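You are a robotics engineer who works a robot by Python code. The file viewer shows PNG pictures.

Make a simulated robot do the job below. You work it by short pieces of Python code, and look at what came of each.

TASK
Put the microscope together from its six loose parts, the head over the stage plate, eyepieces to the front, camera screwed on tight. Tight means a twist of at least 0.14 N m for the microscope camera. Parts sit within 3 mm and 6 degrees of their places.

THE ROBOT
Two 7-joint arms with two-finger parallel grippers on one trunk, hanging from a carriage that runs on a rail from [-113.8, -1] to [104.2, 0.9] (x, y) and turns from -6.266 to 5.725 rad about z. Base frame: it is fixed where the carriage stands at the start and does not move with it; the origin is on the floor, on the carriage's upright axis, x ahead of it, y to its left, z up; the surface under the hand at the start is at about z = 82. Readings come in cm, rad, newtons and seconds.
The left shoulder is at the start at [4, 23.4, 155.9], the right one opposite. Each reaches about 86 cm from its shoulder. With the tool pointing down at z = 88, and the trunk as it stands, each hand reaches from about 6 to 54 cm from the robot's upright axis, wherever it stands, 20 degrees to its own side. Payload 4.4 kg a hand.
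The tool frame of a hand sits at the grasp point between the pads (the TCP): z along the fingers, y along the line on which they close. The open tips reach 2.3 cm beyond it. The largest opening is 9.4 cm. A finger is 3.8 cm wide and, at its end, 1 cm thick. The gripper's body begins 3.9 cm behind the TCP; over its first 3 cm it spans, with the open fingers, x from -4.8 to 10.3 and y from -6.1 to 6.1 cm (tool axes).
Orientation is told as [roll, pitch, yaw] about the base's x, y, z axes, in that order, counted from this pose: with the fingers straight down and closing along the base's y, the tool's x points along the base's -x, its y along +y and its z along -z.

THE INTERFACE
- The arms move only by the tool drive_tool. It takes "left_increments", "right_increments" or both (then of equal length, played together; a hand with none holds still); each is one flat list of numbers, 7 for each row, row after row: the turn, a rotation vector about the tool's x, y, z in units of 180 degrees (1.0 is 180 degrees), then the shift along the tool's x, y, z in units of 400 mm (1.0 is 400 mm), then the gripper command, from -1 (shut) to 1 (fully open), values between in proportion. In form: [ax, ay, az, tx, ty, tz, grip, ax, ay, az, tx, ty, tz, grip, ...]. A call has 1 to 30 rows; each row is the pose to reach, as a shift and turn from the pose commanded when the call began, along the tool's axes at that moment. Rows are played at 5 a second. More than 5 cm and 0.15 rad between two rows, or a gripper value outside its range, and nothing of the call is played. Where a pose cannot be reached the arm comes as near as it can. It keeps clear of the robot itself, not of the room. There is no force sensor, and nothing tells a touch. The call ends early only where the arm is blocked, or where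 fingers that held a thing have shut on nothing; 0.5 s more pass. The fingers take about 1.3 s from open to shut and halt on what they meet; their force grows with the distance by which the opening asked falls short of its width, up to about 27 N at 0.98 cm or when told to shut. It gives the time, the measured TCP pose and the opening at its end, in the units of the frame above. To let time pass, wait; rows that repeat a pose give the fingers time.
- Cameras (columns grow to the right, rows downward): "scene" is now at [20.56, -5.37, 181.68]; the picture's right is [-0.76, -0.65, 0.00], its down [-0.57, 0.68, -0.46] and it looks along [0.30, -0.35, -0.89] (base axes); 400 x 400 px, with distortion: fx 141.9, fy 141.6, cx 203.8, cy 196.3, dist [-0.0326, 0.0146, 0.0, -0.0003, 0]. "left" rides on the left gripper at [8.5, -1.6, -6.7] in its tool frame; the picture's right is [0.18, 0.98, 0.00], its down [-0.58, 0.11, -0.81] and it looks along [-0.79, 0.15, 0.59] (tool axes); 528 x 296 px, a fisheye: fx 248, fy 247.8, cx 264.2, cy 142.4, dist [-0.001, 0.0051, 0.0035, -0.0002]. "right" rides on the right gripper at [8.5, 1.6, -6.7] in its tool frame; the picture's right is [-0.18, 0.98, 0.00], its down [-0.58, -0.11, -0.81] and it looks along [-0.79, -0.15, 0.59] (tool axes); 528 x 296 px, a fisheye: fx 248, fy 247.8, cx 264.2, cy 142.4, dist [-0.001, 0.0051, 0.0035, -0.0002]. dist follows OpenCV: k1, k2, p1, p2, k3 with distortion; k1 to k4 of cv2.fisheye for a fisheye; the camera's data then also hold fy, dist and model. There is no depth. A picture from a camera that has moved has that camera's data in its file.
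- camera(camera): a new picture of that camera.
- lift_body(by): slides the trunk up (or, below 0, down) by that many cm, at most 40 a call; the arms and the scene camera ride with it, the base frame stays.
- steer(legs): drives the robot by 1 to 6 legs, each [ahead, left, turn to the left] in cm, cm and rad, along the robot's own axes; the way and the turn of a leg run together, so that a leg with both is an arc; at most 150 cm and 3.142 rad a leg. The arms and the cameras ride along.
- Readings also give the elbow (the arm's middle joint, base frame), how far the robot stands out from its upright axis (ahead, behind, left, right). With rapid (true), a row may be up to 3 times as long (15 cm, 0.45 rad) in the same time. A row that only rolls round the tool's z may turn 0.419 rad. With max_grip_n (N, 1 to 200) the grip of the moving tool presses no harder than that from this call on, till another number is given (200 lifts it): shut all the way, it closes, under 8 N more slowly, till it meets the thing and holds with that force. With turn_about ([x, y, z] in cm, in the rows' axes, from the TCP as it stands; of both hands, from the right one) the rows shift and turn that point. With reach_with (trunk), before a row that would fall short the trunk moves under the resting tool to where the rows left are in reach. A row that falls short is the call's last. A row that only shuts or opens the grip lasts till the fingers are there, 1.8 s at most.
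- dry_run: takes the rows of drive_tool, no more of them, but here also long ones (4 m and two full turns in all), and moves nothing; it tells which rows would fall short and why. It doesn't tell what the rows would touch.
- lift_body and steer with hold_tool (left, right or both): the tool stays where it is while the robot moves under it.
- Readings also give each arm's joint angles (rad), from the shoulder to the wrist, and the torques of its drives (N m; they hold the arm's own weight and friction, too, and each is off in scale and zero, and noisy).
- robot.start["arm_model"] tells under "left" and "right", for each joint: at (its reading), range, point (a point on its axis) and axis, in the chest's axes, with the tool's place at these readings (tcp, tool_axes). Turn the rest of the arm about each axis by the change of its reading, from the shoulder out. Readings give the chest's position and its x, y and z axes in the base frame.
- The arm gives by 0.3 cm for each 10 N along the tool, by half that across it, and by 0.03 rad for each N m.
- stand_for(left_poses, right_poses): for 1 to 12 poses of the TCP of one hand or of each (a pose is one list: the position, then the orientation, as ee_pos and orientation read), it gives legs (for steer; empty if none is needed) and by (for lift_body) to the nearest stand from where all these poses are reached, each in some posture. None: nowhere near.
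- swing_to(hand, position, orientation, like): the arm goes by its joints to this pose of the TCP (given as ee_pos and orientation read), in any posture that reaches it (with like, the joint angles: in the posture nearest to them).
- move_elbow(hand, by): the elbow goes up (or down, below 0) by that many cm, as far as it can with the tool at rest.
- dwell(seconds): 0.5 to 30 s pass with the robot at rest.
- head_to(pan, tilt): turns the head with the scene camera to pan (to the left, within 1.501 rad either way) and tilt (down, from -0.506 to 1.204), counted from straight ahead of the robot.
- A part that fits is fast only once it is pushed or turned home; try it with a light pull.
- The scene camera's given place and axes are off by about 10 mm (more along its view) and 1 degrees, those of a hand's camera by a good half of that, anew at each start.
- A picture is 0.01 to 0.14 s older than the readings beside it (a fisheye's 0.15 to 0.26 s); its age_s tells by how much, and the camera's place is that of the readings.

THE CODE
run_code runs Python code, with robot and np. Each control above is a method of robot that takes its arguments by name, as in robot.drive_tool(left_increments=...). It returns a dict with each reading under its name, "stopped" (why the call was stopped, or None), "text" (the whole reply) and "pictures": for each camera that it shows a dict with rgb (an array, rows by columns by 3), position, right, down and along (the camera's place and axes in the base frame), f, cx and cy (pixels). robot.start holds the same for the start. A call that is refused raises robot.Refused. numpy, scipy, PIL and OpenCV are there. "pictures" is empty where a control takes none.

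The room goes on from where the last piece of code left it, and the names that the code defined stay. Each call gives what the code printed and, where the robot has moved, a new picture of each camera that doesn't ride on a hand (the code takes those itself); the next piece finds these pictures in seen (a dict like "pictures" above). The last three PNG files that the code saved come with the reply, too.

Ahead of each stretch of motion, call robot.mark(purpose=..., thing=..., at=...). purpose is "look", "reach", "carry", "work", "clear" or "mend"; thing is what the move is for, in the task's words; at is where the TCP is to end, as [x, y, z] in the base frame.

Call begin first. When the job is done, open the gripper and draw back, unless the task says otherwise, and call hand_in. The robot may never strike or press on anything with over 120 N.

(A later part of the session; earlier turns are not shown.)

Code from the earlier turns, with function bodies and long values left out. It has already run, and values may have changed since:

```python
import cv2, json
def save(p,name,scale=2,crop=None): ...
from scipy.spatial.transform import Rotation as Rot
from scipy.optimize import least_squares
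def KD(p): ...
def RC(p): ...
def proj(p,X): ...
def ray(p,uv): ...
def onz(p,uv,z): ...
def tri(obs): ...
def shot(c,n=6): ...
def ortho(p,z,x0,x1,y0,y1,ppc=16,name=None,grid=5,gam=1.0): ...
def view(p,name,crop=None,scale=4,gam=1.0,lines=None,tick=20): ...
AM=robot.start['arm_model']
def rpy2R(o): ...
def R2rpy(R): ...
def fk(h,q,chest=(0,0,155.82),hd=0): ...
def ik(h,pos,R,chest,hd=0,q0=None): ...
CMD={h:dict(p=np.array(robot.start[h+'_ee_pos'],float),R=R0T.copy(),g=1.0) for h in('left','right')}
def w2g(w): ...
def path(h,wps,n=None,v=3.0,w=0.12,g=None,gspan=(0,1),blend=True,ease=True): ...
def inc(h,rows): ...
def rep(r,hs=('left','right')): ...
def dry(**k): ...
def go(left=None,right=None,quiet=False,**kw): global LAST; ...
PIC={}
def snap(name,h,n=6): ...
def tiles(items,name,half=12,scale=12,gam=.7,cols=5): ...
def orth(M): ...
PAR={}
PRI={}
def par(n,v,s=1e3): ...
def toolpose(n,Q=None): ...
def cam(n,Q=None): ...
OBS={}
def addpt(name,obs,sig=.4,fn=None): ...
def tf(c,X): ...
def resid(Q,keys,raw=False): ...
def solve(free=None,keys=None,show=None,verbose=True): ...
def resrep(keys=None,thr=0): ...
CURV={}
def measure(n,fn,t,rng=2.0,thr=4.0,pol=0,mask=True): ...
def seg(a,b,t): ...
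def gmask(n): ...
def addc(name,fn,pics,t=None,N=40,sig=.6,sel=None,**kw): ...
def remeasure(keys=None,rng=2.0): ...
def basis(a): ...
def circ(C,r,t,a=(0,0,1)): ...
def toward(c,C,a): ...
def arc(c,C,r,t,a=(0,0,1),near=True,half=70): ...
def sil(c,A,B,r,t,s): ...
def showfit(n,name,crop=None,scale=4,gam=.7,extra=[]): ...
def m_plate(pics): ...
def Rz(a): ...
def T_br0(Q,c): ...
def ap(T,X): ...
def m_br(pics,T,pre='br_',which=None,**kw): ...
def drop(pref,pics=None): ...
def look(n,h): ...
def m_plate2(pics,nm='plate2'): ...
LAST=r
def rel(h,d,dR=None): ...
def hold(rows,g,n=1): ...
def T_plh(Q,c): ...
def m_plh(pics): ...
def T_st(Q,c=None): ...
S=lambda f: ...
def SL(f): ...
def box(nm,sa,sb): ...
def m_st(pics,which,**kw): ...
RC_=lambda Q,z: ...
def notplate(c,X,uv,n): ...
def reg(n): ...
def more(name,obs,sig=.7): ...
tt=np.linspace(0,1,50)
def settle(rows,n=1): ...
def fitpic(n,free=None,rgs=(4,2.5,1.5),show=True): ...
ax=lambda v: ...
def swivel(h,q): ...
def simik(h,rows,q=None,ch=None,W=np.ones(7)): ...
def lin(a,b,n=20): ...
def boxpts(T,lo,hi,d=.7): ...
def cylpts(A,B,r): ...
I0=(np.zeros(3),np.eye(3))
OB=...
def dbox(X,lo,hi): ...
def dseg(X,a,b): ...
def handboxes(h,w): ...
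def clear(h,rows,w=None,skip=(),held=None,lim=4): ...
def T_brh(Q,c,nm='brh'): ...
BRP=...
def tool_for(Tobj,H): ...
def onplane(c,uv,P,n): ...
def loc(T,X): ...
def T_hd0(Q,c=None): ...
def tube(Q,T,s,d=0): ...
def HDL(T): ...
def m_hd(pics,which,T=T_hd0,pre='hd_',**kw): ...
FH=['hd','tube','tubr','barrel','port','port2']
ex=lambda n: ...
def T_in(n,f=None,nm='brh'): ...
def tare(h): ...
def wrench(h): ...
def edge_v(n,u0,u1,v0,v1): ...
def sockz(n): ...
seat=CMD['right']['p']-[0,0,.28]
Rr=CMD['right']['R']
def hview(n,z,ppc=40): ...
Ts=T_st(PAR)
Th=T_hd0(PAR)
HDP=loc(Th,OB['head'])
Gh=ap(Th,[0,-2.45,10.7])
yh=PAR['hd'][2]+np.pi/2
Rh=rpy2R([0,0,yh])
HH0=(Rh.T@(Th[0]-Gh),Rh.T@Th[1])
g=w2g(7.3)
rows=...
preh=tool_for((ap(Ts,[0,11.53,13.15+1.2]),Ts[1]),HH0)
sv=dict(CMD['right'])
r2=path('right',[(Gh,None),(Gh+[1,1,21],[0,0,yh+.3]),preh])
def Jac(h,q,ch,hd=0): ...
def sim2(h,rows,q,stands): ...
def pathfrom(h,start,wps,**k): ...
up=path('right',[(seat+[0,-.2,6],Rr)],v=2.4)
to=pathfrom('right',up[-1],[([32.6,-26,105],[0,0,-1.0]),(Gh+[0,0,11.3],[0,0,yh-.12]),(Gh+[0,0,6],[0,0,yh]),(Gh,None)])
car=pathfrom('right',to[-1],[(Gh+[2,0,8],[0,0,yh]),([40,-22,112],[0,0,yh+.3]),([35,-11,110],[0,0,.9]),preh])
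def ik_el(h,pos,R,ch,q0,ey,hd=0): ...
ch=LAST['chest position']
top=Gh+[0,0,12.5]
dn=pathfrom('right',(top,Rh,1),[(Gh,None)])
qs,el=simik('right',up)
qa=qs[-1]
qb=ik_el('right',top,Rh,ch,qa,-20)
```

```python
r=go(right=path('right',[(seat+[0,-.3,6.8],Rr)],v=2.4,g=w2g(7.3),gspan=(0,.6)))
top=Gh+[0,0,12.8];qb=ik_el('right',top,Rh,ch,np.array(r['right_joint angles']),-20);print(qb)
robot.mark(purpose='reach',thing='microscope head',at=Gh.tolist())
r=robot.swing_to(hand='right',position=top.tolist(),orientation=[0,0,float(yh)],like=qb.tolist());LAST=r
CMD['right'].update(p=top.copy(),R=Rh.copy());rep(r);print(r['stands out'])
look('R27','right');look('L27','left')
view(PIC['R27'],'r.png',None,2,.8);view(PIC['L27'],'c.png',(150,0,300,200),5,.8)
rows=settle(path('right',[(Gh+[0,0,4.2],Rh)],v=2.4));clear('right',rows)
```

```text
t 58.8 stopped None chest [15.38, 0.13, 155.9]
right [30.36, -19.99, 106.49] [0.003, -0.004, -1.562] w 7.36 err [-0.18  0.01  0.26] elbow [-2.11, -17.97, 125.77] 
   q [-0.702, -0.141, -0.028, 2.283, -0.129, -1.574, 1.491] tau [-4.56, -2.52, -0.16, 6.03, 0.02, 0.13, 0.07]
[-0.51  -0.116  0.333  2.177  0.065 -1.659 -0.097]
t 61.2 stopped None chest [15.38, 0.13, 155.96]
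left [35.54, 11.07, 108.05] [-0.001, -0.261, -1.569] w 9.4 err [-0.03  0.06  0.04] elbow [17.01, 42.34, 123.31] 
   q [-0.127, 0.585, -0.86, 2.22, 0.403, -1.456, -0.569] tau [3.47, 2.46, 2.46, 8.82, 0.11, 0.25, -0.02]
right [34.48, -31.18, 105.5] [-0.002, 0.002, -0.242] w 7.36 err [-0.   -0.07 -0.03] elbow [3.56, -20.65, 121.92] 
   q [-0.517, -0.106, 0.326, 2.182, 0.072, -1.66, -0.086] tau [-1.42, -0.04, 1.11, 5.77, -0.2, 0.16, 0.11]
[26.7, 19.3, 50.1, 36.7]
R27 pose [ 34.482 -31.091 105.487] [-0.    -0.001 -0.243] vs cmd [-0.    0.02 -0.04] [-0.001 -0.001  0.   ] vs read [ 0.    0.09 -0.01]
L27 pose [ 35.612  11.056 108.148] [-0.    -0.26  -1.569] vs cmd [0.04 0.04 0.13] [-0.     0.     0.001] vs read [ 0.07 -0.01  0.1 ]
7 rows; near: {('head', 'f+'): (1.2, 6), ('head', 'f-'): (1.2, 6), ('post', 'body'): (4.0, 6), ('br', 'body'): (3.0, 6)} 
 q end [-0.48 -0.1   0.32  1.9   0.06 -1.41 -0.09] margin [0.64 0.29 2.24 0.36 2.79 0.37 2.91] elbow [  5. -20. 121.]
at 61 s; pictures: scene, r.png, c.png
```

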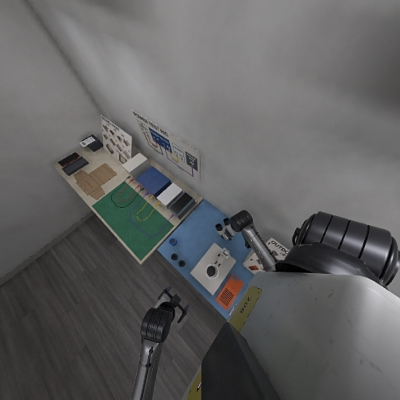

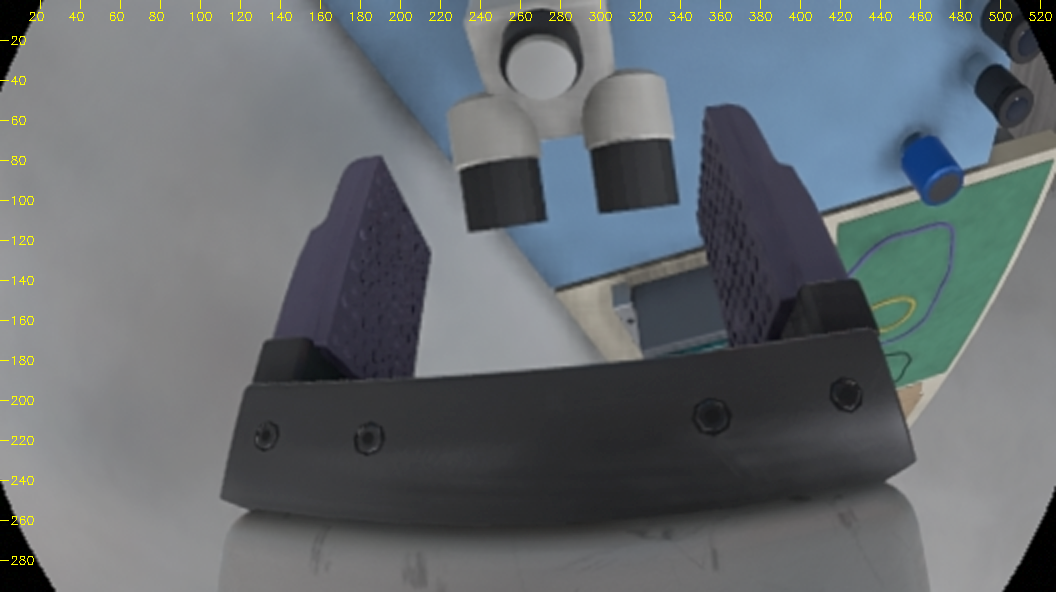

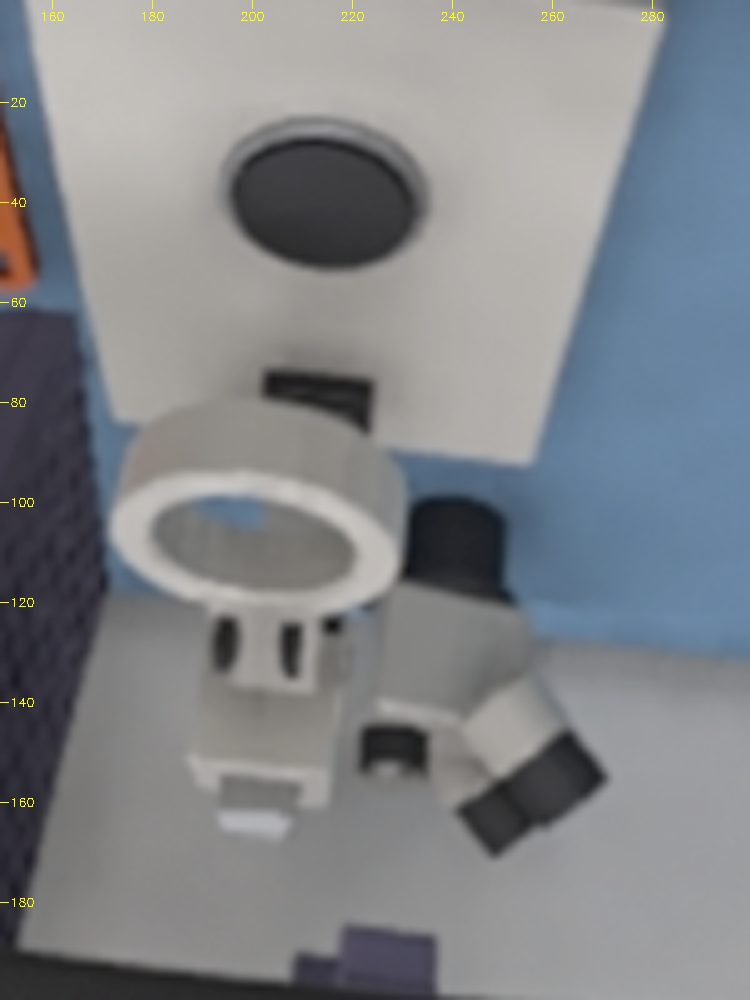

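```python
r=go(right=rows);look('R28','right')
m_hd(['R27'],'tA_outn tB_outn tA_s1 tA_s-1 tB_s1 tB_s-1');fitpic('R27')
m_hd(['R27'],'p_top');PRI['port']=(PAR['port'].copy(),np.ones(3));fitpic('R27',['port'],rgs=(3,1.5))
D=HDL(T_hd0);ex=lambda n,ks:[(D[k](PAR,cam(n),tt),(0,255,255)) for k in ks.split()]
showfit('R27','a.png',(210,0,350,125),7,.7);showfit('R28','r.png',None,3,.7,ex('R28','p_top p_root p_s1 p_s-1 b_bot f_bot tA_s1 tA_s-1'))
```

```text
t 62.8 stopped None chest [15.38, 0.13, 155.95]
right [34.47, -31.05, 96.83] [-0.004, 0.002, -0.244] w 7.36 err [-0.01  0.06 -0.1 ] elbow [4.45, -20.43, 121.58] 
   q [-0.485, -0.101, 0.312, 1.899, 0.058, -1.407, -0.087] tau [-1.54, -0.64, 1.27, 6.11, -0.06, 0.16, 0.07]
R28 pose [ 34.643 -30.994  96.846] [-0.    -0.002 -0.243] vs cmd [ 0.16  0.12 -0.08] [-0.001 -0.002  0.001] vs read [0.17 0.06 0.02]
d_R27 [-0.082  0.151 -0.066  0.002  0.    -0.001] +- [0.048 0.03  0.047 0.002 0.002 0.002]
cost 4.2 n 62
hd_tA_outn/R27 0.22(16); hd_tB_outn/R27 0.23(16); hd_tA_s1/R27 0.12(6); hd_tA_s-1/R27 0.15(6); hd_tB_s1/R27 0.10(6); hd_tB_s-1/R27 0.19(6)
port [-2.373 14.819  1.199] +- [0.116 0.21  0.021]
cost 2.1 n 16
hd_tA_outn/R27 0.22(16); hd_tB_outn/R27 0.23(16); hd_tA_s1/R27 0.12(6); hd_tA_s-1/R27 0.15(6); hd_tB_s1/R27 0.10(6); hd_tB_s-1/R27 0.19(6); hd_p_top/R27 0.28(13)
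at 63 s; pictures: scene, a.png, r.png
```

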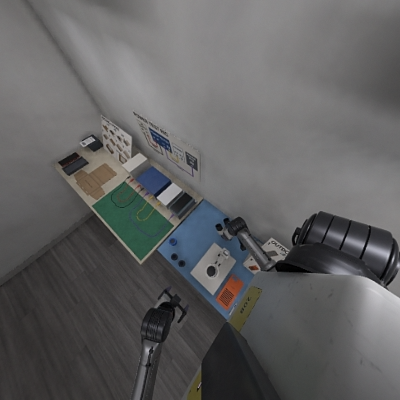

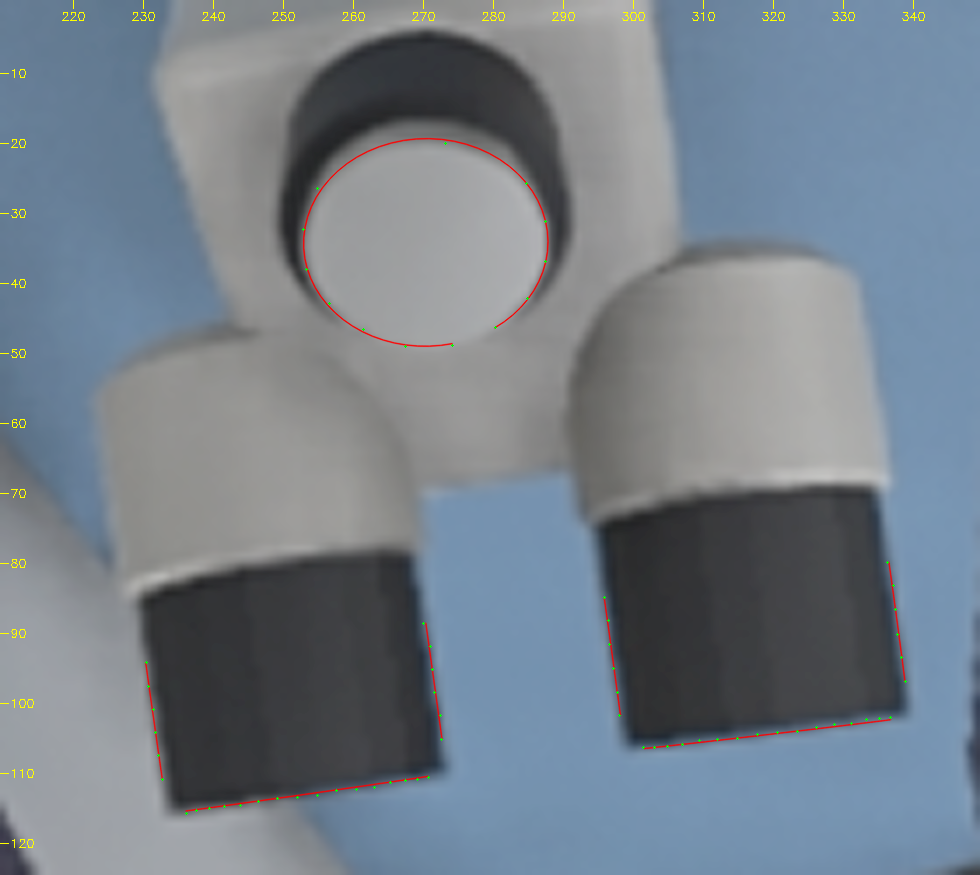

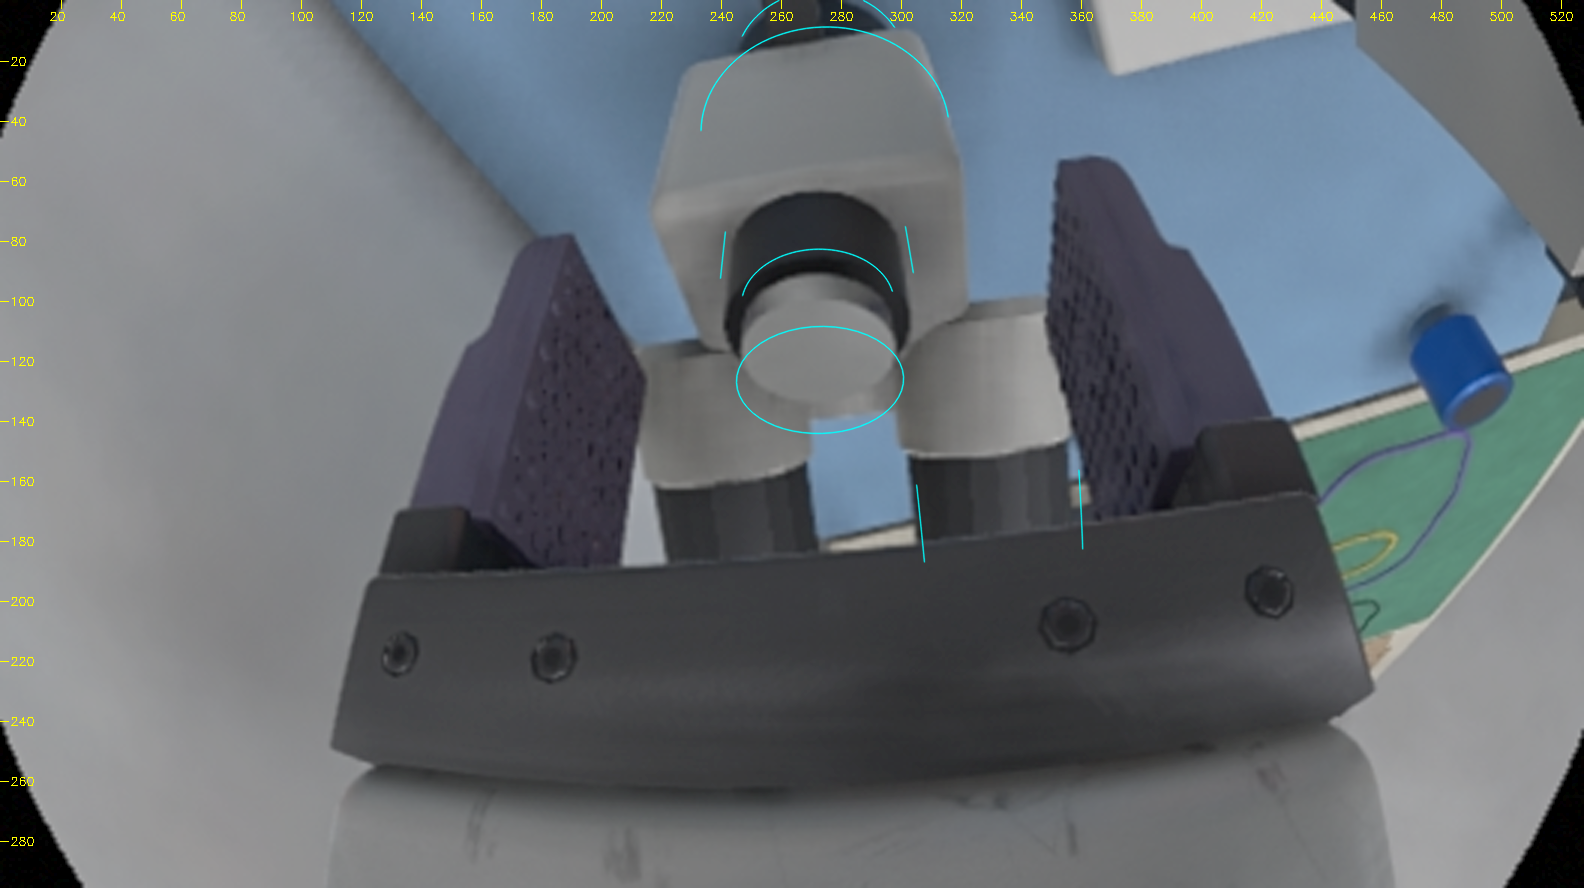

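```python
par('port',[-1.75,13.85,1.26],.5);par('hb',[2.75,-3.7,5.2,11.6],.5)
_HDL=HDL
def HDL(T):
    D=_HDL(T)
    D['p_base']=lambda Q,c,t:arc(c,ap(T(Q,c),[0,Q['port'][0],Q['hb'][3]]),Q['port2'][0],t,T(Q,c)[1][:,2],half=70)
    D['p_topn']=lambda Q,c,t:arc(c,ap(T(Q,c),[0,Q['port'][0],Q['port'][1]]),Q['port'][2],t,T(Q,c)[1][:,2],half=45)
    D['p_topf']=lambda Q,c,t:arc(c,ap(T(Q,c),[0,Q['port'][0],Q['port'][1]]),Q['port'][2],t,T(Q,c)[1][:,2],near=False,half=85)
    D['back_bot']=lambda Q,c,t:ap(T(Q,c),seg([-1.8,Q['hb'][1],Q['hb'][2]],[1.8,Q['hb'][1],Q['hb'][2]],t))
    return D
drop('hd_p_top');drop('hd_tA_in',['R16'])
m_hd(['R27'],'p_root p_base p_s1 p_s-1 p_topf',thr=2);m_hd(['R28'],'p_root p_base p_s1 p_s-1 p_topf p_topn tA_s1 tB_s-1 tB_s1 tA_s-1',thr=1.5);m_hd(['R1'],'p_base p_topn',thr=2)
addpt('cam_c',dict(R27=(471,92.3),R28=(492.5,134)),.8)
K=[k for k in CURV if k[0].startswith('hd_p') or k[1]=='R28']
for rg in(4,2.5,1.5): remeasure(K,rg);solve(['port','port2','hb','d_R28','d_R27'],verbose=False)
solve(show=FH+['hb','d_R28','d_R27','m_right','zt']);resrep([k for k in OBS if k in K or k[0]=='cam_c'])
D=HDL(T_hd0);Th=T_hd0(PAR);pos,R=toolpose('R28');print('tool in head',loc(Th,pos),R2rpy(R),PAR['hd'][2]+np.pi/2)
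showfit('R28','r.png',(200,0,370,190),6,.7,ex('R28','back_bot'))
print(loc(Th,tri([(cam('R27'),(317,34)),(cam('R28'),(335,99))])[0]),loc(Th,onplane(cam('R19'),[(353.5,76),(370,52)],ap(Th,[-4.3,0,0]),Th[1][:,0])))
```

```text
m_right [-0.339 -0.511 -0.123  0.    -0.     0.007] +- [0.033 0.023 0.049 0.001 0.001 0.002]
zt [81.996] +- [0.056]
hd [ 36.886 -31.772  -1.809] +- [0.049 0.043 0.002]
tube [ 3.098  5.828 14.189  0.786] +- [0.009 0.033 0.034 0.006]
tubr [1.895 1.541 2.6  ] +- [0.007 0.04  0.5  ]
barrel [2.666 4.4   3.3  ] +- [0.013 0.5   0.5  ]
port [-1.759 13.779  1.256] +- [0.032 0.042 0.007]
port2 [ 1.57  13.222] +- [0.009 0.043]
d_R27 [-0.033  0.143 -0.09   0.001 -0.    -0.004] +- [0.051 0.046 0.054 0.002 0.002 0.002]
d_R28 [-0.143  0.098  0.245 -0.     0.     0.002] +- [0.05  0.043 0.046 0.002 0.002 0.002]
hb [ 2.75  -3.7    5.2   11.393] +- [0.5   0.5   0.5   0.047]
cost 276.2 n 3418
cam_c/L1 [-0.3 -0.1]; cam_c/R0 [ 0. -0.]; cam_c/R1 [ 0.  -0.2]; cam_c/S0 [0.1 0.2]; cam_c/R2 [0.1 0.3]; cam_c/R27 [-0.5  1.9]; cam_c/R28 [0.3 0. ]; hd_p_s1/R1 0.15(4); hd_p_s-1/R1 0.19(6); hd_p_root/R1 0.05(16); hd_p_s1/L1 0.14(6); hd_p_s1/L19 0.08(6); hd_p_s-1/L1 0.69(6); hd_p_s-1/L19 0.46(6); hd_p_root/R27 0.37(15); hd_p_base/R27 0.13(16); hd_p_s1/R27 0.14(6); hd_p_s-1/R27 0.15(6); hd_p_topf/R27 0.27(16); hd_p_root/R28 0.13(16); hd_p_base/R28 0.12(16); hd_p_s1/R28 0.20(6); hd_p_s-1/R28 0.23(6); hd_p_topf/R28 0.14(14); hd_p_topn/R28 0.17(14); hd_tA_s1/R28 0.25(4); hd_tB_s-1/R28 0.15(4); hd_tB_s1/R28 0.11(3); hd_tA_s-1/R28 0.28(4); hd_p_base/R1 0.14(9); hd_p_topn/R1 0.09(16)
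tool in head [-0.287 -2.525 15.096] [-0.    -0.002 -0.241] -0.2386407032919573
[-3.727  0.406 10.874] [[-4.3   -0.766 13.282]
 [-4.3    2.828  8.129]]
at 63 s; pictures: r.png
```

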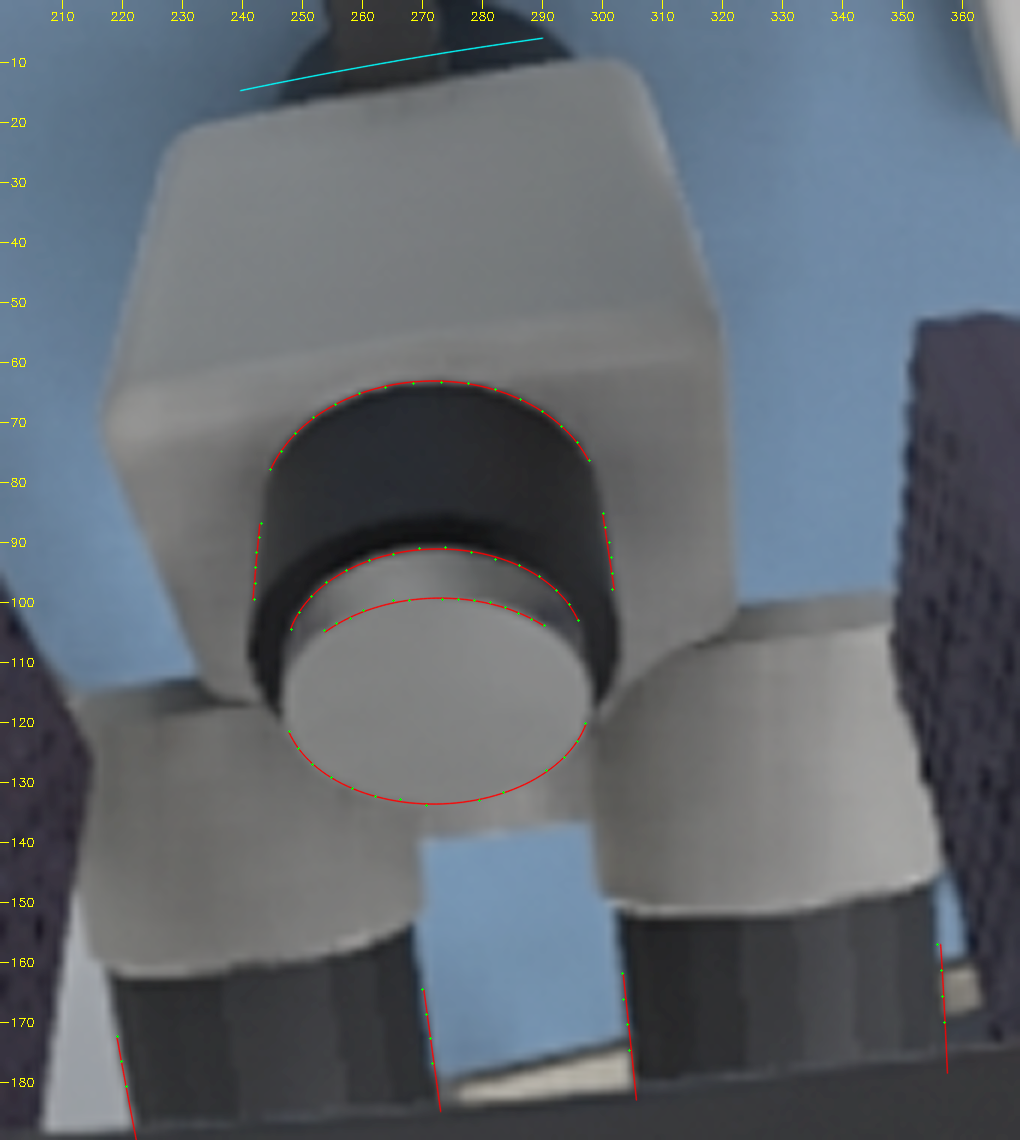

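```python
del OBS[('cam_c','R27')];PAR['hb'][1]=-3.45
d=Th[1]@[.28,.2,-4.35]
rows=settle(path('right',[rel('right',d*[1,1,.35]),rel('right',d)],v=1.6,g=w2g(6.7),gspan=(.4,1)))
r=go(right=rows);look('R29','right')
m_hd(['R29'],'p_root p_base p_s1 p_s-1 p_topn',thr=1.5);fitpic('R29',rgs=(6,3,1.5));pos,R=toolpose('R29');print('tool in head',loc(Th,pos))
if abs(loc(Th,pos)[0])<.3 and max(np.abs(e).mean() for e in resid(PAR,[k for k in OBS if k[1]=='R29'],True))<.6:
    c=CMD['right'];r=go(right=[(c['p'],c['R'],-1.)]*2);look('R30','right')
    m_hd(['R30'],'p_root p_base p_s1 p_s-1 p_topn',thr=1.5);fitpic('R30',rgs=(6,3,1.5));pos,R=toolpose('R30');print('tool in head',loc(Th,pos))
    showfit('R30','r.png',None,3,.7,ex('R30','back_bot b_bot f_bot'))
else: showfit('R29','r.png',None,3,.7)
```

```text
t 64.1 stopped None chest [15.37, 0.13, 155.95]
right [34.52, -31.5, 92.61] [-0.004, 0.003, -0.244] w 6.75 err [-0.09 -0.07  0.03] elbow [5.88, -20.87, 121.02] 
   q [-0.447, -0.082, 0.316, 1.738, 0.065, -1.292, -0.093] tau [-0.58, 0.76, 0.94, 6.23, -0.07, 0.13, 0.13]
R29 pose [ 34.619 -31.414  92.575] [-0.    -0.001 -0.244] vs cmd [ 0.01  0.02 -0.  ] [-0.001 -0.    -0.001] vs read [ 0.1   0.09 -0.04]
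d_R29 [ 0.056 -0.088  0.104 -0.     0.    -0.   ] +- [0.029 0.011 0.024 0.002 0.002 0.002]
cost 3.4 n 43
hd_p_root/R29 0.23(11); hd_p_base/R29 0.09(16); hd_p_s1/R29 0.76(4); hd_p_s-1/R29 0.17(6)
tool in head [ 0.261 -2.212 10.683]
at 64 s; pictures: scene, r.png
```

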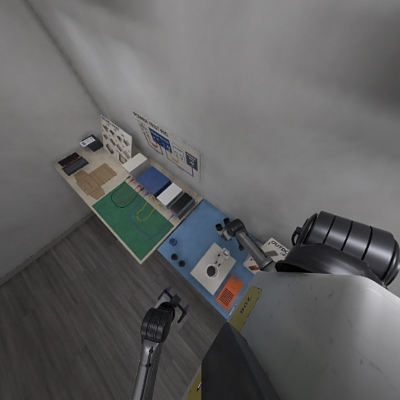

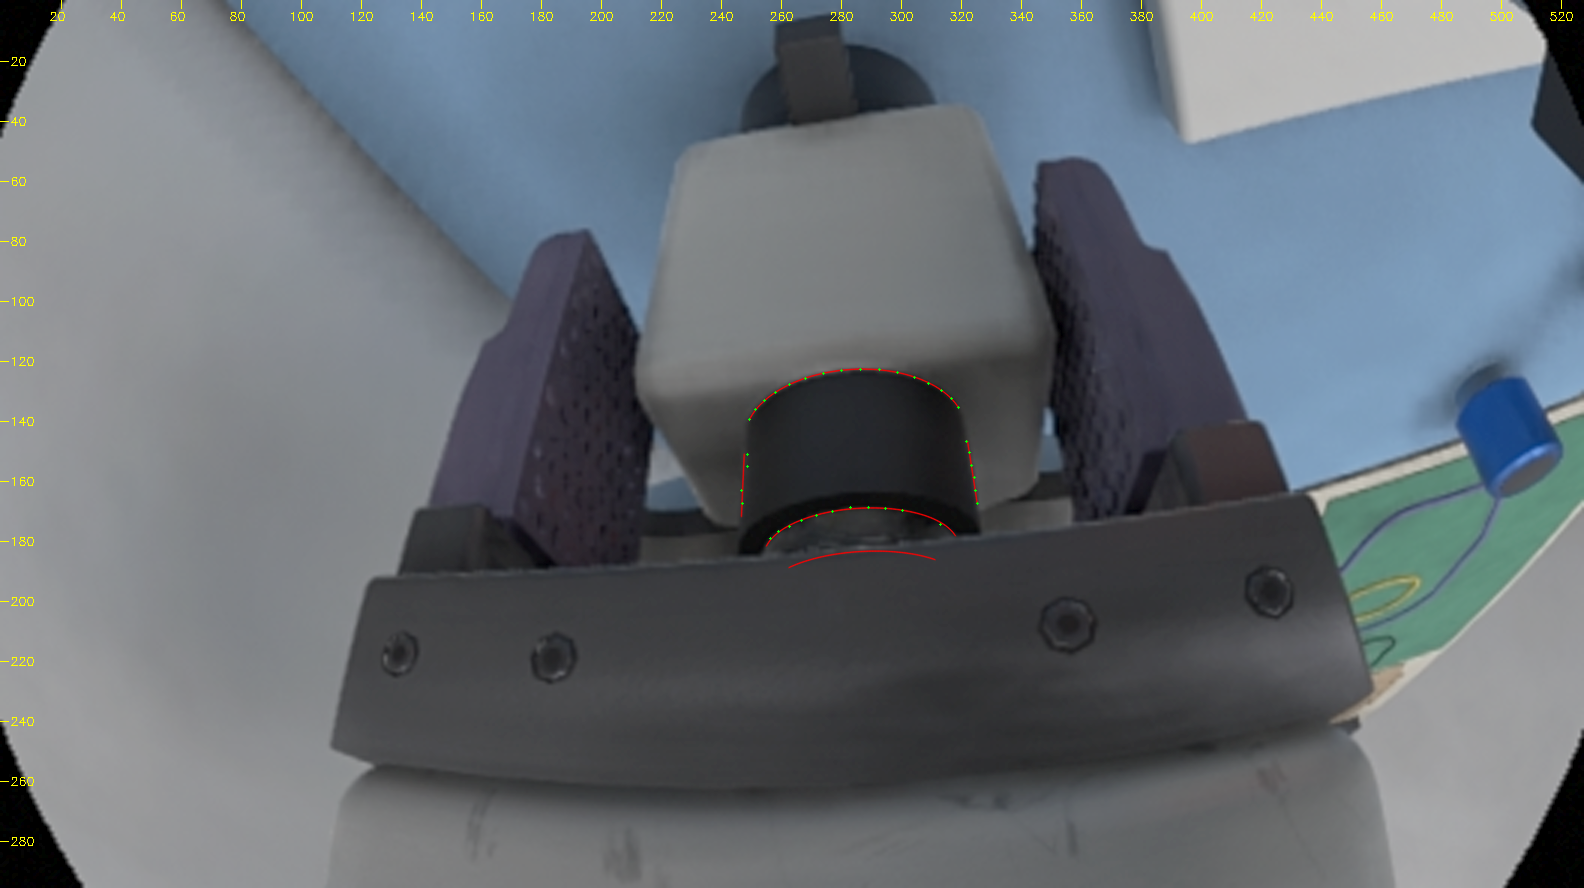

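```python
p,R=rel('right',Th[1]@[-.17,0,0])
r=go(right=[(p,R,CMD['right']['g']),(p,R,-1.),(p,R,-1.)]);look('R30','right')
nokey=lambda c,X,uv,n:(uv[:,0]<252)|(uv[:,0]>286)
m_hd(['R29','R30'],'b_bot',sel=nokey);m_hd(['R30'],'p_root p_base p_s1 p_s-1',thr=1.5);fitpic('R30',rgs=(6,3,1.5))
m_hd(['R28','R29','R30'],'back_bot');m_st(['R28','R29','R30'],['bright'],sel=lambda c,X,uv,n:uv[:,0]<(445 if n=='R28' else 505))
K=[k for k in CURV if k[1] in('R28','R29','R30')]
for rg in(2.5,1.2): remeasure(K,rg);solve(['hb','d_R28','d_R29','d_R30'],verbose=False)
resrep([k for k in K if k in OBS and k[1]!='R28'])
pos,R=toolpose('R30');Th=T_hd0(PAR);print('tool in head',loc(Th,pos));HH0=(R.T@(Th[0]-pos),R.T@Th[1]);print(HH0)
showfit('R30','r.png',None,3,.7,ex('R30','f_bot'))
Ts=T_st(PAR)
par('brs',[0,0,11.25,0,0,0],[.04,.04,.1,.01,.005,.015])
def T_brs(Q,c=None):
    T=T_st(Q);return ap(T,Q['brs'][:3]),T[1]@Rot.from_rotvec(Q['brs'][3:]).as_matrix()
m_br(['L27'],T_brs,pre='brs_',which=['r'],thr=2.5);m_st(['L27'],['ffb','bright','pft','bback'],thr=2.5);m_hd(['L27'],'b_bot tA_s-1 tB_s1');fitpic('L27',['d_L27','brs'],rgs=(2.5,1.5))
Tb=T_brs(PAR);ringtop=ap(Tb,[0,11.526,1.93]);print(ringtop)
preh=tool_for((ringtop+[0,0,1.2],Ts[1]),HH0);print(preh[0],R2rpy(preh[1]))
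rows=settle(path('right',[rel('right',[.8,0,6]),([39,-25,108],[0,0,yh+.3]),([36,-14,112],[0,0,.9]),(preh[0]+[.5,0,2],[0,0,1.5]),preh],v=2.4,w=.11),2)
print(clear('right',rows,w=5.6,skip=['head'],held=ap(HH0,HDP)))
```

```text
t 65.2 stopped None chest [15.39, 0.15, 155.95]
right [34.7, -31.25, 92.61] [-0.002, 0.002, -0.244] w 5.76 err [0.05 0.02 0.03] elbow [5.65, -20.9, 120.87] 
   q [-0.445, -0.086, 0.312, 1.738, 0.063, -1.292, -0.093] tau [-2.2, 1.19, 1.74, 5.33, -0.29, -0.03, 0.08]
R30 pose [ 34.597 -31.152  92.683] [-0.    -0.    -0.241] vs cmd [-0.05  0.11  0.1 ] [-0.    -0.     0.002] vs read [-0.1   0.1   0.07]
d_R30 [ 0.138 -0.092 -0.146  0.     0.001  0.   ] +- [0.024 0.01  0.021 0.002 0.002 0.002]
cost 7.5 n 51
hd_b_bot/R30 0.27(8); hd_p_root/R30 0.43(10); hd_p_base/R30 0.40(16); hd_p_s1/R30 0.29(5); hd_p_s-1/R30 0.17(6)
hd_p_root/R29 0.22(11); hd_p_base/R29 0.15(16); hd_p_s1/R29 0.69(5); hd_p_s-1/R29 0.33(6); hd_b_bot/R29 0.28(8); hd_b_bot/R30 0.25(8); hd_p_root/R30 0.35(9); hd_p_base/R30 0.31(16); hd_p_s1/R30 0.29(5); hd_p_s-1/R30 0.25(6); hd_back_bot/R29 0.33(16); hd_back_bot/R30 0.32(16); st_bright/R29 0.06(5); st_bright/R30 0.10(5)
tool in head [-0.009 -2.225 10.543]
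(array([-2.228, -0.004, 10.542]), array([[-0.003, -1.   ,  0.   ],
       [-1.   ,  0.003,  0.   ],
       [-0.   , -0.   , -1.   ]]))
d_L27 [-0.019  0.082  0.039  0.001  0.001 -0.   ] +- [0.061 0.085 0.06  0.002 0.002 0.002]
brs [-0.004  0.008 11.149  0.001  0.     0.007] +- [0.039 0.039 0.065 0.005 0.004 0.005]
cost 15.9 n 140
brs_rin/L27 0.37(36); brs_rout/L27 0.50(29); st_ffb/L27 0.18(6); st_bright/L27 0.15(10); st_pft/L27 0.25(10); st_bback/L27 0.17(10); hd_b_bot/L27 0.21(15); hd_tA_s-1/L27 0.34(6); hd_tB_s1/L27 0.29(6)
[30.272 -8.206 96.959]
[ 30.276 -10.431 108.702] [0.    0.    1.574]
31 rows; near: {('post', 'body'): (3.7, 0), ('br', 'body'): (3.0, 2), ('br', 'cam'): (3.8, 2), ('br', 'f+'): (3.8, 7), ('post', 'held'): (3.3, 14), ('br', 'held'): (1.3, 30)} 
 q end [-0.45  0.28 -0.68  2.28 -0.08 -1.75 -0.87] margin [0.68 0.31 1.89 0.18 2.77 0.12 2.13] elbow [  6. -32. 122.]
1.3
at 65 s; pictures: scene, r.png
```

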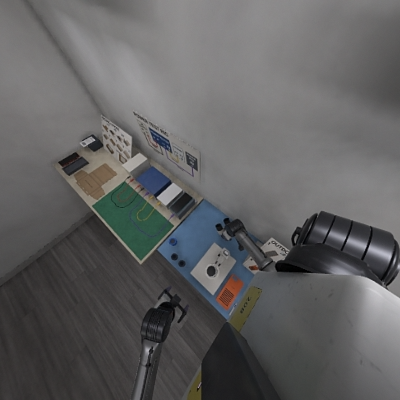

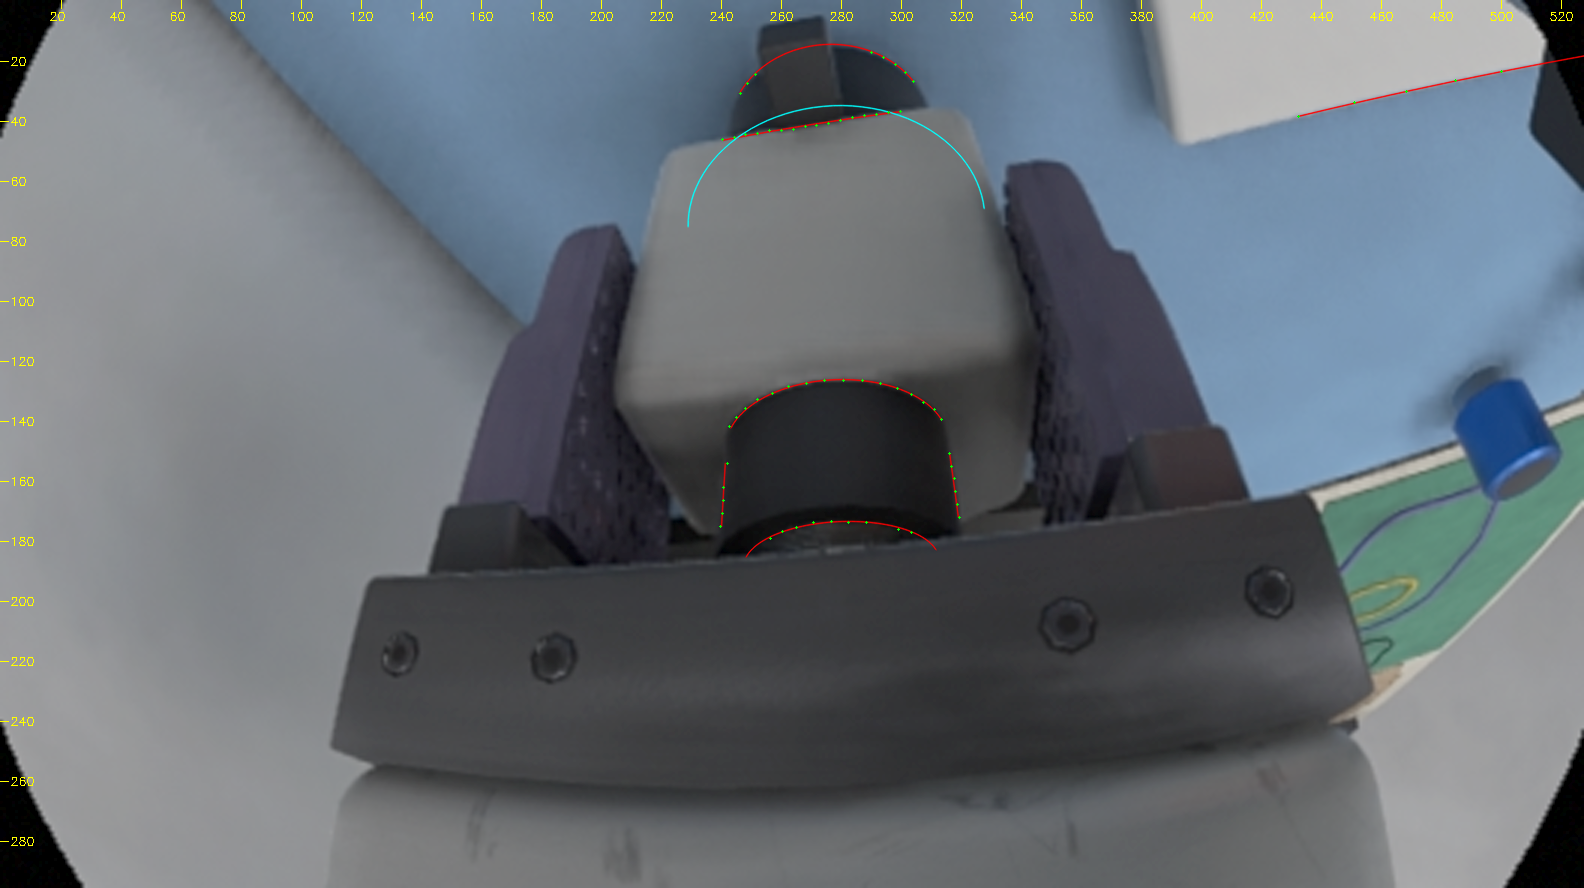

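```python
rows=settle(path('right',[rel('right',[.8,0,6]),([39,-25,108],[0,0,yh+.3]),([36,-14,112],[0,0,.9]),(preh[0]+[.5,0,2.2],[0,0,1.5]),(preh[0]+[0,0,.2],preh[1])],n=28),2)
if clear('right',rows,w=5.6,skip=['head'],held=ap(HH0,HDP))>1 and 'every row' in dry(right=rows)['text']:
    robot.mark(purpose='carry',thing='microscope head',at=[30.28,-10.43,103.1])
    r=go(right=rows);print(r['stands out']);look('R31','right');look('L31','left')
    par('hdh',np.zeros(6),np.r_[[.05]*3,[.015,.004,.004]])
    def T_hdh(Q,c,nm='hdh'):
        P,R=c['T'];Rl=HH0[1]@Rot.from_rotvec(Q[nm][3:]).as_matrix();piv=np.array([0,-1.8,9.8])
        return P+R@(HH0[0]+HH0[1]@(piv+Q[nm][:3])-Rl@piv),R@Rl
    m_hd(['R31'],'p_root p_base p_s1 p_s-1 back_bot',T_hdh,'hdh_',thr=1.5);m_hd(['R31'],'b_bot',T_hdh,'hdh_',sel=nokey);fitpic('R31',['hdh'],rgs=(3,1.5))
    Tb=T_brs(PAR);ls=[(ap(Tb,circ([0,11.526,1.93],rr,tt)),(0,255,255)) for rr in(2.75,3.86)]
    showfit('R31','r.png',None,3,.7,ls);view(cam('L31'),'c.png',(140,60,280,200),7,.8,lines=ls)
```

```text
30 rows; near: {('post', 'body'): (3.7, 0), ('br', 'body'): (3.0, 1), ('br', 'cam'): (3.8, 2), ('br', 'f+'): (3.8, 7), ('br', 'held'): (1.3, 27), ('post', 'held'): (3.3, 13)} 
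 q end [-0.45  0.28 -0.68  2.28 -0.08 -1.76 -0.87] margin [0.68 0.31 1.89 0.18 2.77 0.12 2.13] elbow [  6. -32. 122.]
every row is in reach
t 71.5 stopped None chest [15.36, 0.14, 155.96]
right [30.19, -10.29, 108.86] [0.004, 0.005, 1.568] w 5.76 err [-0.09  0.14 -0.04] elbow [5.73, -31.09, 122.18] 
   q [-0.457, 0.269, -0.675, 2.281, -0.093, -1.768, -0.871] tau [-1.27, -2.22, -0.2, 9.08, 0.13, 0.38, 0.11]
[26.7, 17.8, 50.1, 39.2]
R31 pose [ 30.106 -10.279 108.768] [0.003 0.003 1.573] vs cmd [-0.17  0.15 -0.13] [-0.003  0.002 -0.001] vs read [-0.08  0.01 -0.09]
L31 pose [ 35.591  11.067 108.137] [-0.    -0.26  -1.569] vs cmd [0.02 0.05 0.12] [-0.     0.     0.001] vs read [-0.01  0.08  0.26]
hdh [ 0.006 -0.035  0.031  0.004  0.001 -0.   ] +- [0.009 0.023 0.023 0.003 0.002 0.004]
cost 10.1 n 66
hdh_p_root/R31 0.47(9); hdh_p_base/R31 0.20(16); hdh_p_s1/R31 0.68(5); hdh_p_s-1/R31 0.80(6); hdh_back_bot/R31 0.48(16); hdh_b_bot/R31 0.18(8)
at 72 s; pictures: scene, r.png, c.png
```

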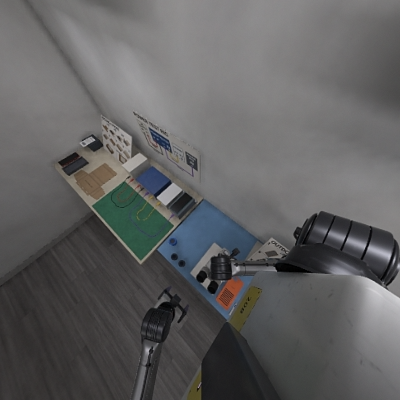

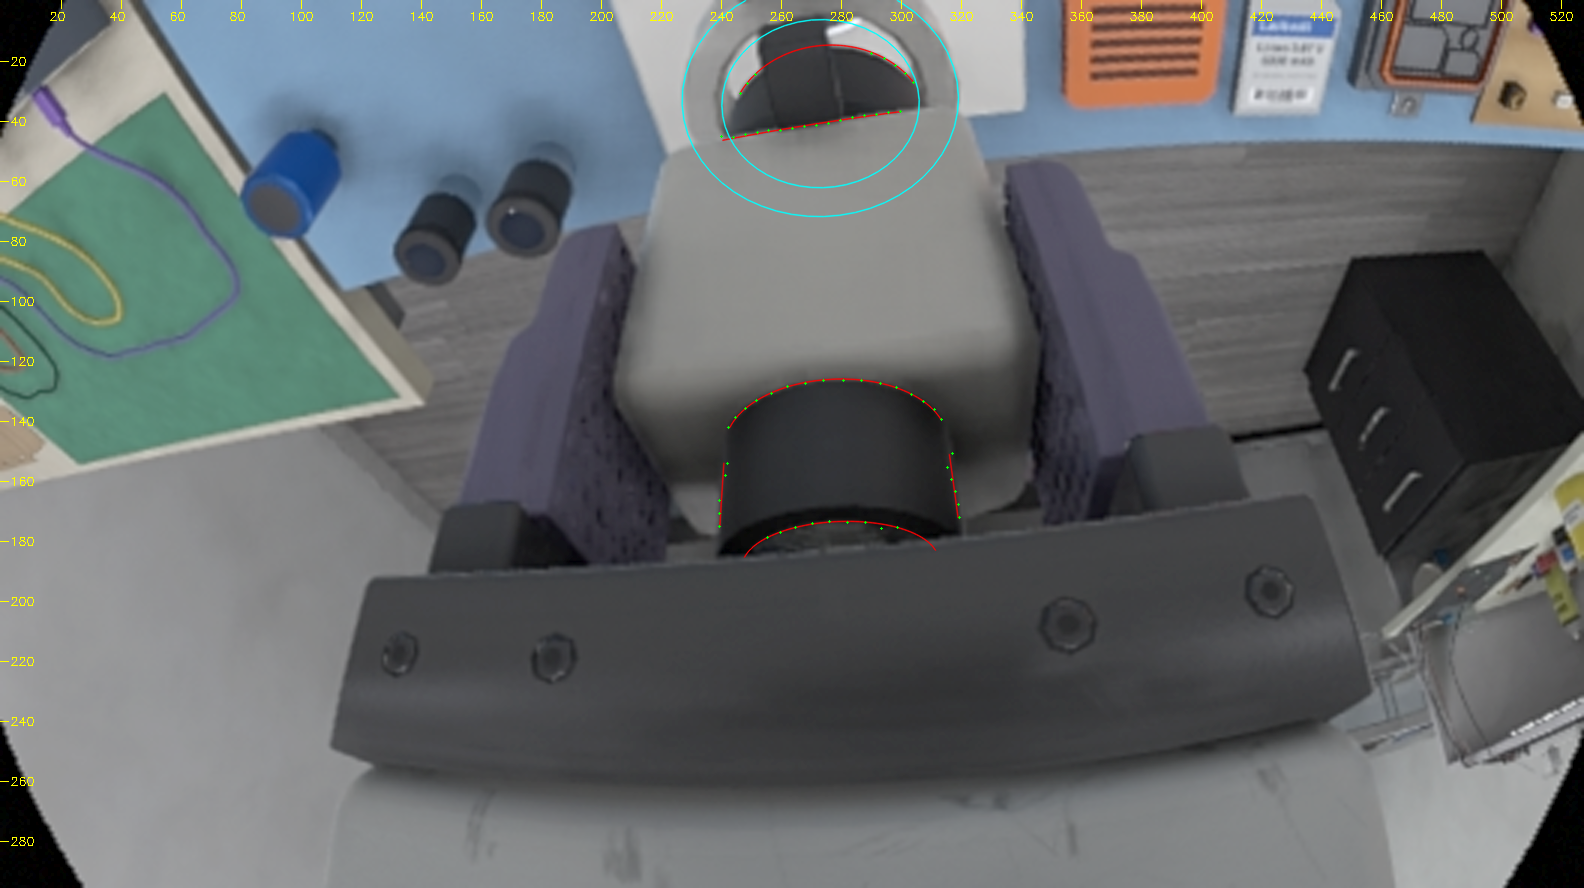

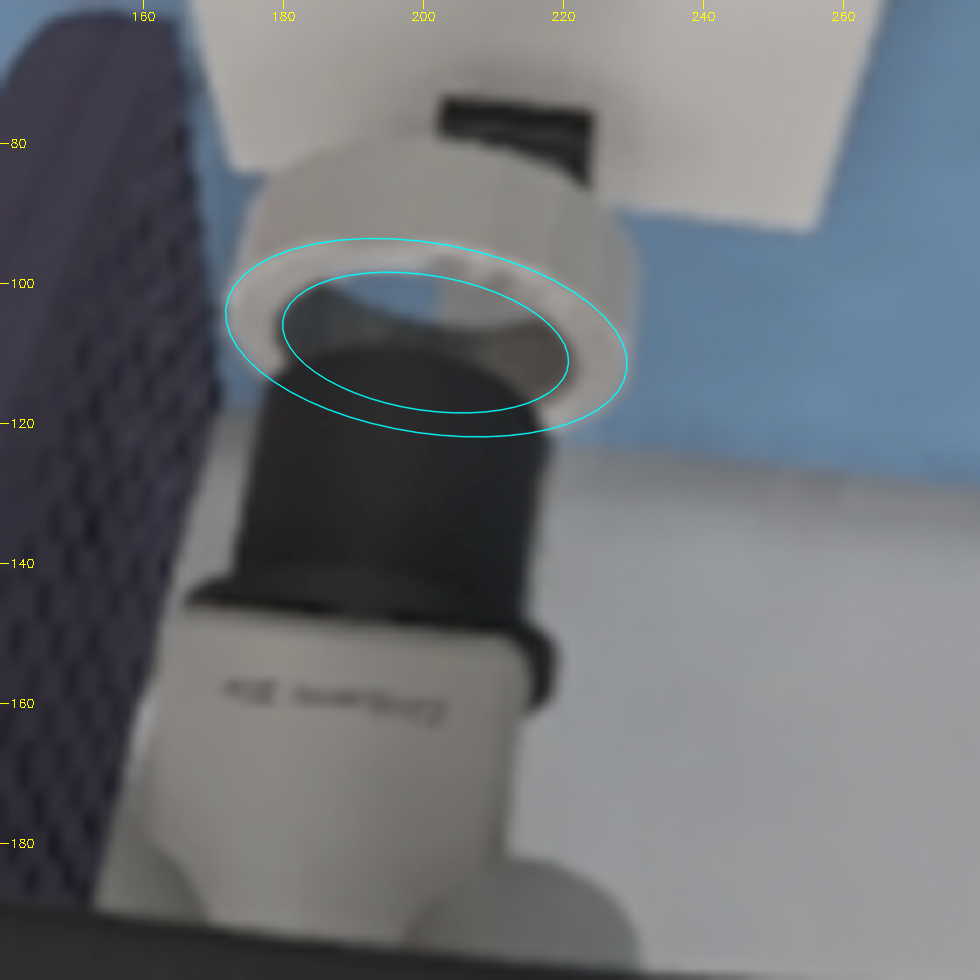

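```python
def hullsel(parts,margin=2.5):
    def sel(c,X,uv,n):
        ok=np.ones(len(uv),bool)
        for P in parts(c,n):
            h=cv2.convexHull(proj(c,P).astype(np.float32));ok&=np.array([cv2.pointPolygonTest(h,(float(u),float(v)),True)<-margin for u,v in uv])
        return ok
    return sel
HPARTS=[cylpts([0,0,0],[0,0,4.4],2.7),boxpts(I0,[-2.95,-3.5,5.2],[2.95,3.5,11.4],2),boxpts(I0,[-.62,-5.6,4.2],[.62,-3,5.3]),cylpts([0,0,4.2],[0,0,4.9],3.5)]
def hsel(nR): return hullsel(lambda c,n:[ap(T_in(nR,T_hdh,'hdh')(PAR,c),P) for P in HPARTS])
def m_eyes(pics,which=('e1','e2')):
    for e in which: addc(e+'_top',lambda Q,c,t,e=e:arc(c,Q[e+'_c'],Q['eyd'][1],t,near=False,half=90),pics,N=16)
def head_pair(nR,nL,ring=True):
    if ring: m_br([nR,nL],T_brs,pre='brs_',which=['r'],thr=2.5,sel=hsel(nR))
    m_eyes([nR]);m_st([nR],['bfront','bleft','bright'],sel=hsel(nR));m_st([nL],['ffb','bright','bback'],thr=2.5)
    m_hd([nL],'b_bot b_s1 b_s-1',T_in(nR,T_hdh,'hdh'),'hdh_',thr=1.5)
head_pair('R31','L31')
addpt('cam_c',dict(R31=(91,69)),.7);addpt('green1',dict(R31=(132.8,132)),.7);addpt('green2',dict(R31=(54.7,30.3)),.7);addpt('wood',dict(R31=(141.7,134.7)),.7)
K=[k for k in CURV if k[1] in('R31','L31')]
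for rg in(3,2,1.3): remeasure(K,rg);solve(['d_R31','d_L31','hdh','brs'],verbose=False)
def headrel(n):
    T=T_in(n,T_hdh,'hdh')(PAR,None);Tb=T_brs(PAR);print('barrel bottom in ring',loc(Tb,T[0])-[0,PAR['brd'][0],PAR['brd'][1]],Rot.from_matrix(Tb[1].T@T[1]).as_rotvec(),'tool-cmd',toolpose(n)[0]-CMD['right']['p'])
headrel('R31')
solve(show=['d_R31','d_L31','hdh','brs','m_right','m_left','barrel','brd']);resrep([k for k in OBS if k[1] in('R31','L31')]);headrel('R31')
showfit('R31','r.png',(200,0,350,70),9,.7);showfit('L31','c.png',(140,60,280,200),7,.7)
```

```text
barrel bottom in ring [-0.164  0.225  1.564] [ 0.003  0.004 -0.008] tool-cmd [-0.137  0.241  0.111]
m_left [ 0.006 -0.146  0.273 -0.009 -0.005 -0.007] +- [0.045 0.028 0.053 0.001 0.001 0.002]
m_right [-0.356 -0.513 -0.088  0.001 -0.001  0.007] +- [0.03  0.021 0.042 0.001 0.001 0.001]
brd [11.538  1.927  2.752  3.867] +- [0.025 0.023 0.007 0.009]
barrel [2.659 4.4   3.3  ] +- [0.011 0.5   0.5  ]
brs [-0.003  0.    11.156 -0.    -0.001  0.005] +- [0.039 0.035 0.066 0.005 0.004 0.004]
d_R31 [ 0.049  0.07   0.218  0.    -0.    -0.001] +- [0.048 0.059 0.051 0.002 0.002 0.002]
d_L31 [-0.025 -0.04  -0.03   0.001 -0.    -0.   ] +- [0.059 0.094 0.071 0.002 0.002 0.002]
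hdh [ 0.006 -0.011  0.028  0.003  0.001 -0.   ] +- [0.016 0.031 0.036 0.003 0.002 0.004]
cost 327.7 n 3938
cam_c/R31 [ 0.2 -0.1]; green1/R31 [ 0.5 -0. ]; green2/R31 [-0.3 -0.4]; wood/R31 [-0.1 -0.2]; hdh_p_root/R31 0.21(9); hdh_p_base/R31 0.16(16); hdh_p_s1/R31 0.42(5); hdh_p_s-1/R31 0.56(5); hdh_back_bot/R31 0.35(15); hdh_b_bot/R31 0.10(8); brs_rin/R31 0.25(9); brs_rin/L31 0.57(16); brs_rout/R31 0.38(10); brs_rout/L31 0.46(19); e1_top/R31 0.15(13); e2_top/R31 0.11(16); st_bright/R31 0.20(3); st_ffb/L31 0.25(6); st_bright/L31 0.15(10); st_bback/L31 0.16(10); hdh_b_bot/L31 0.41(16); hdh_b_s1/L31 0.10(6); hdh_b_s-1/L31 0.12(6)
barrel bottom in ring [-0.166  0.222  1.571] [ 0.001  0.003 -0.007] tool-cmd [-0.121  0.223  0.085]
at 72 s; pictures: r.png, c.png
```

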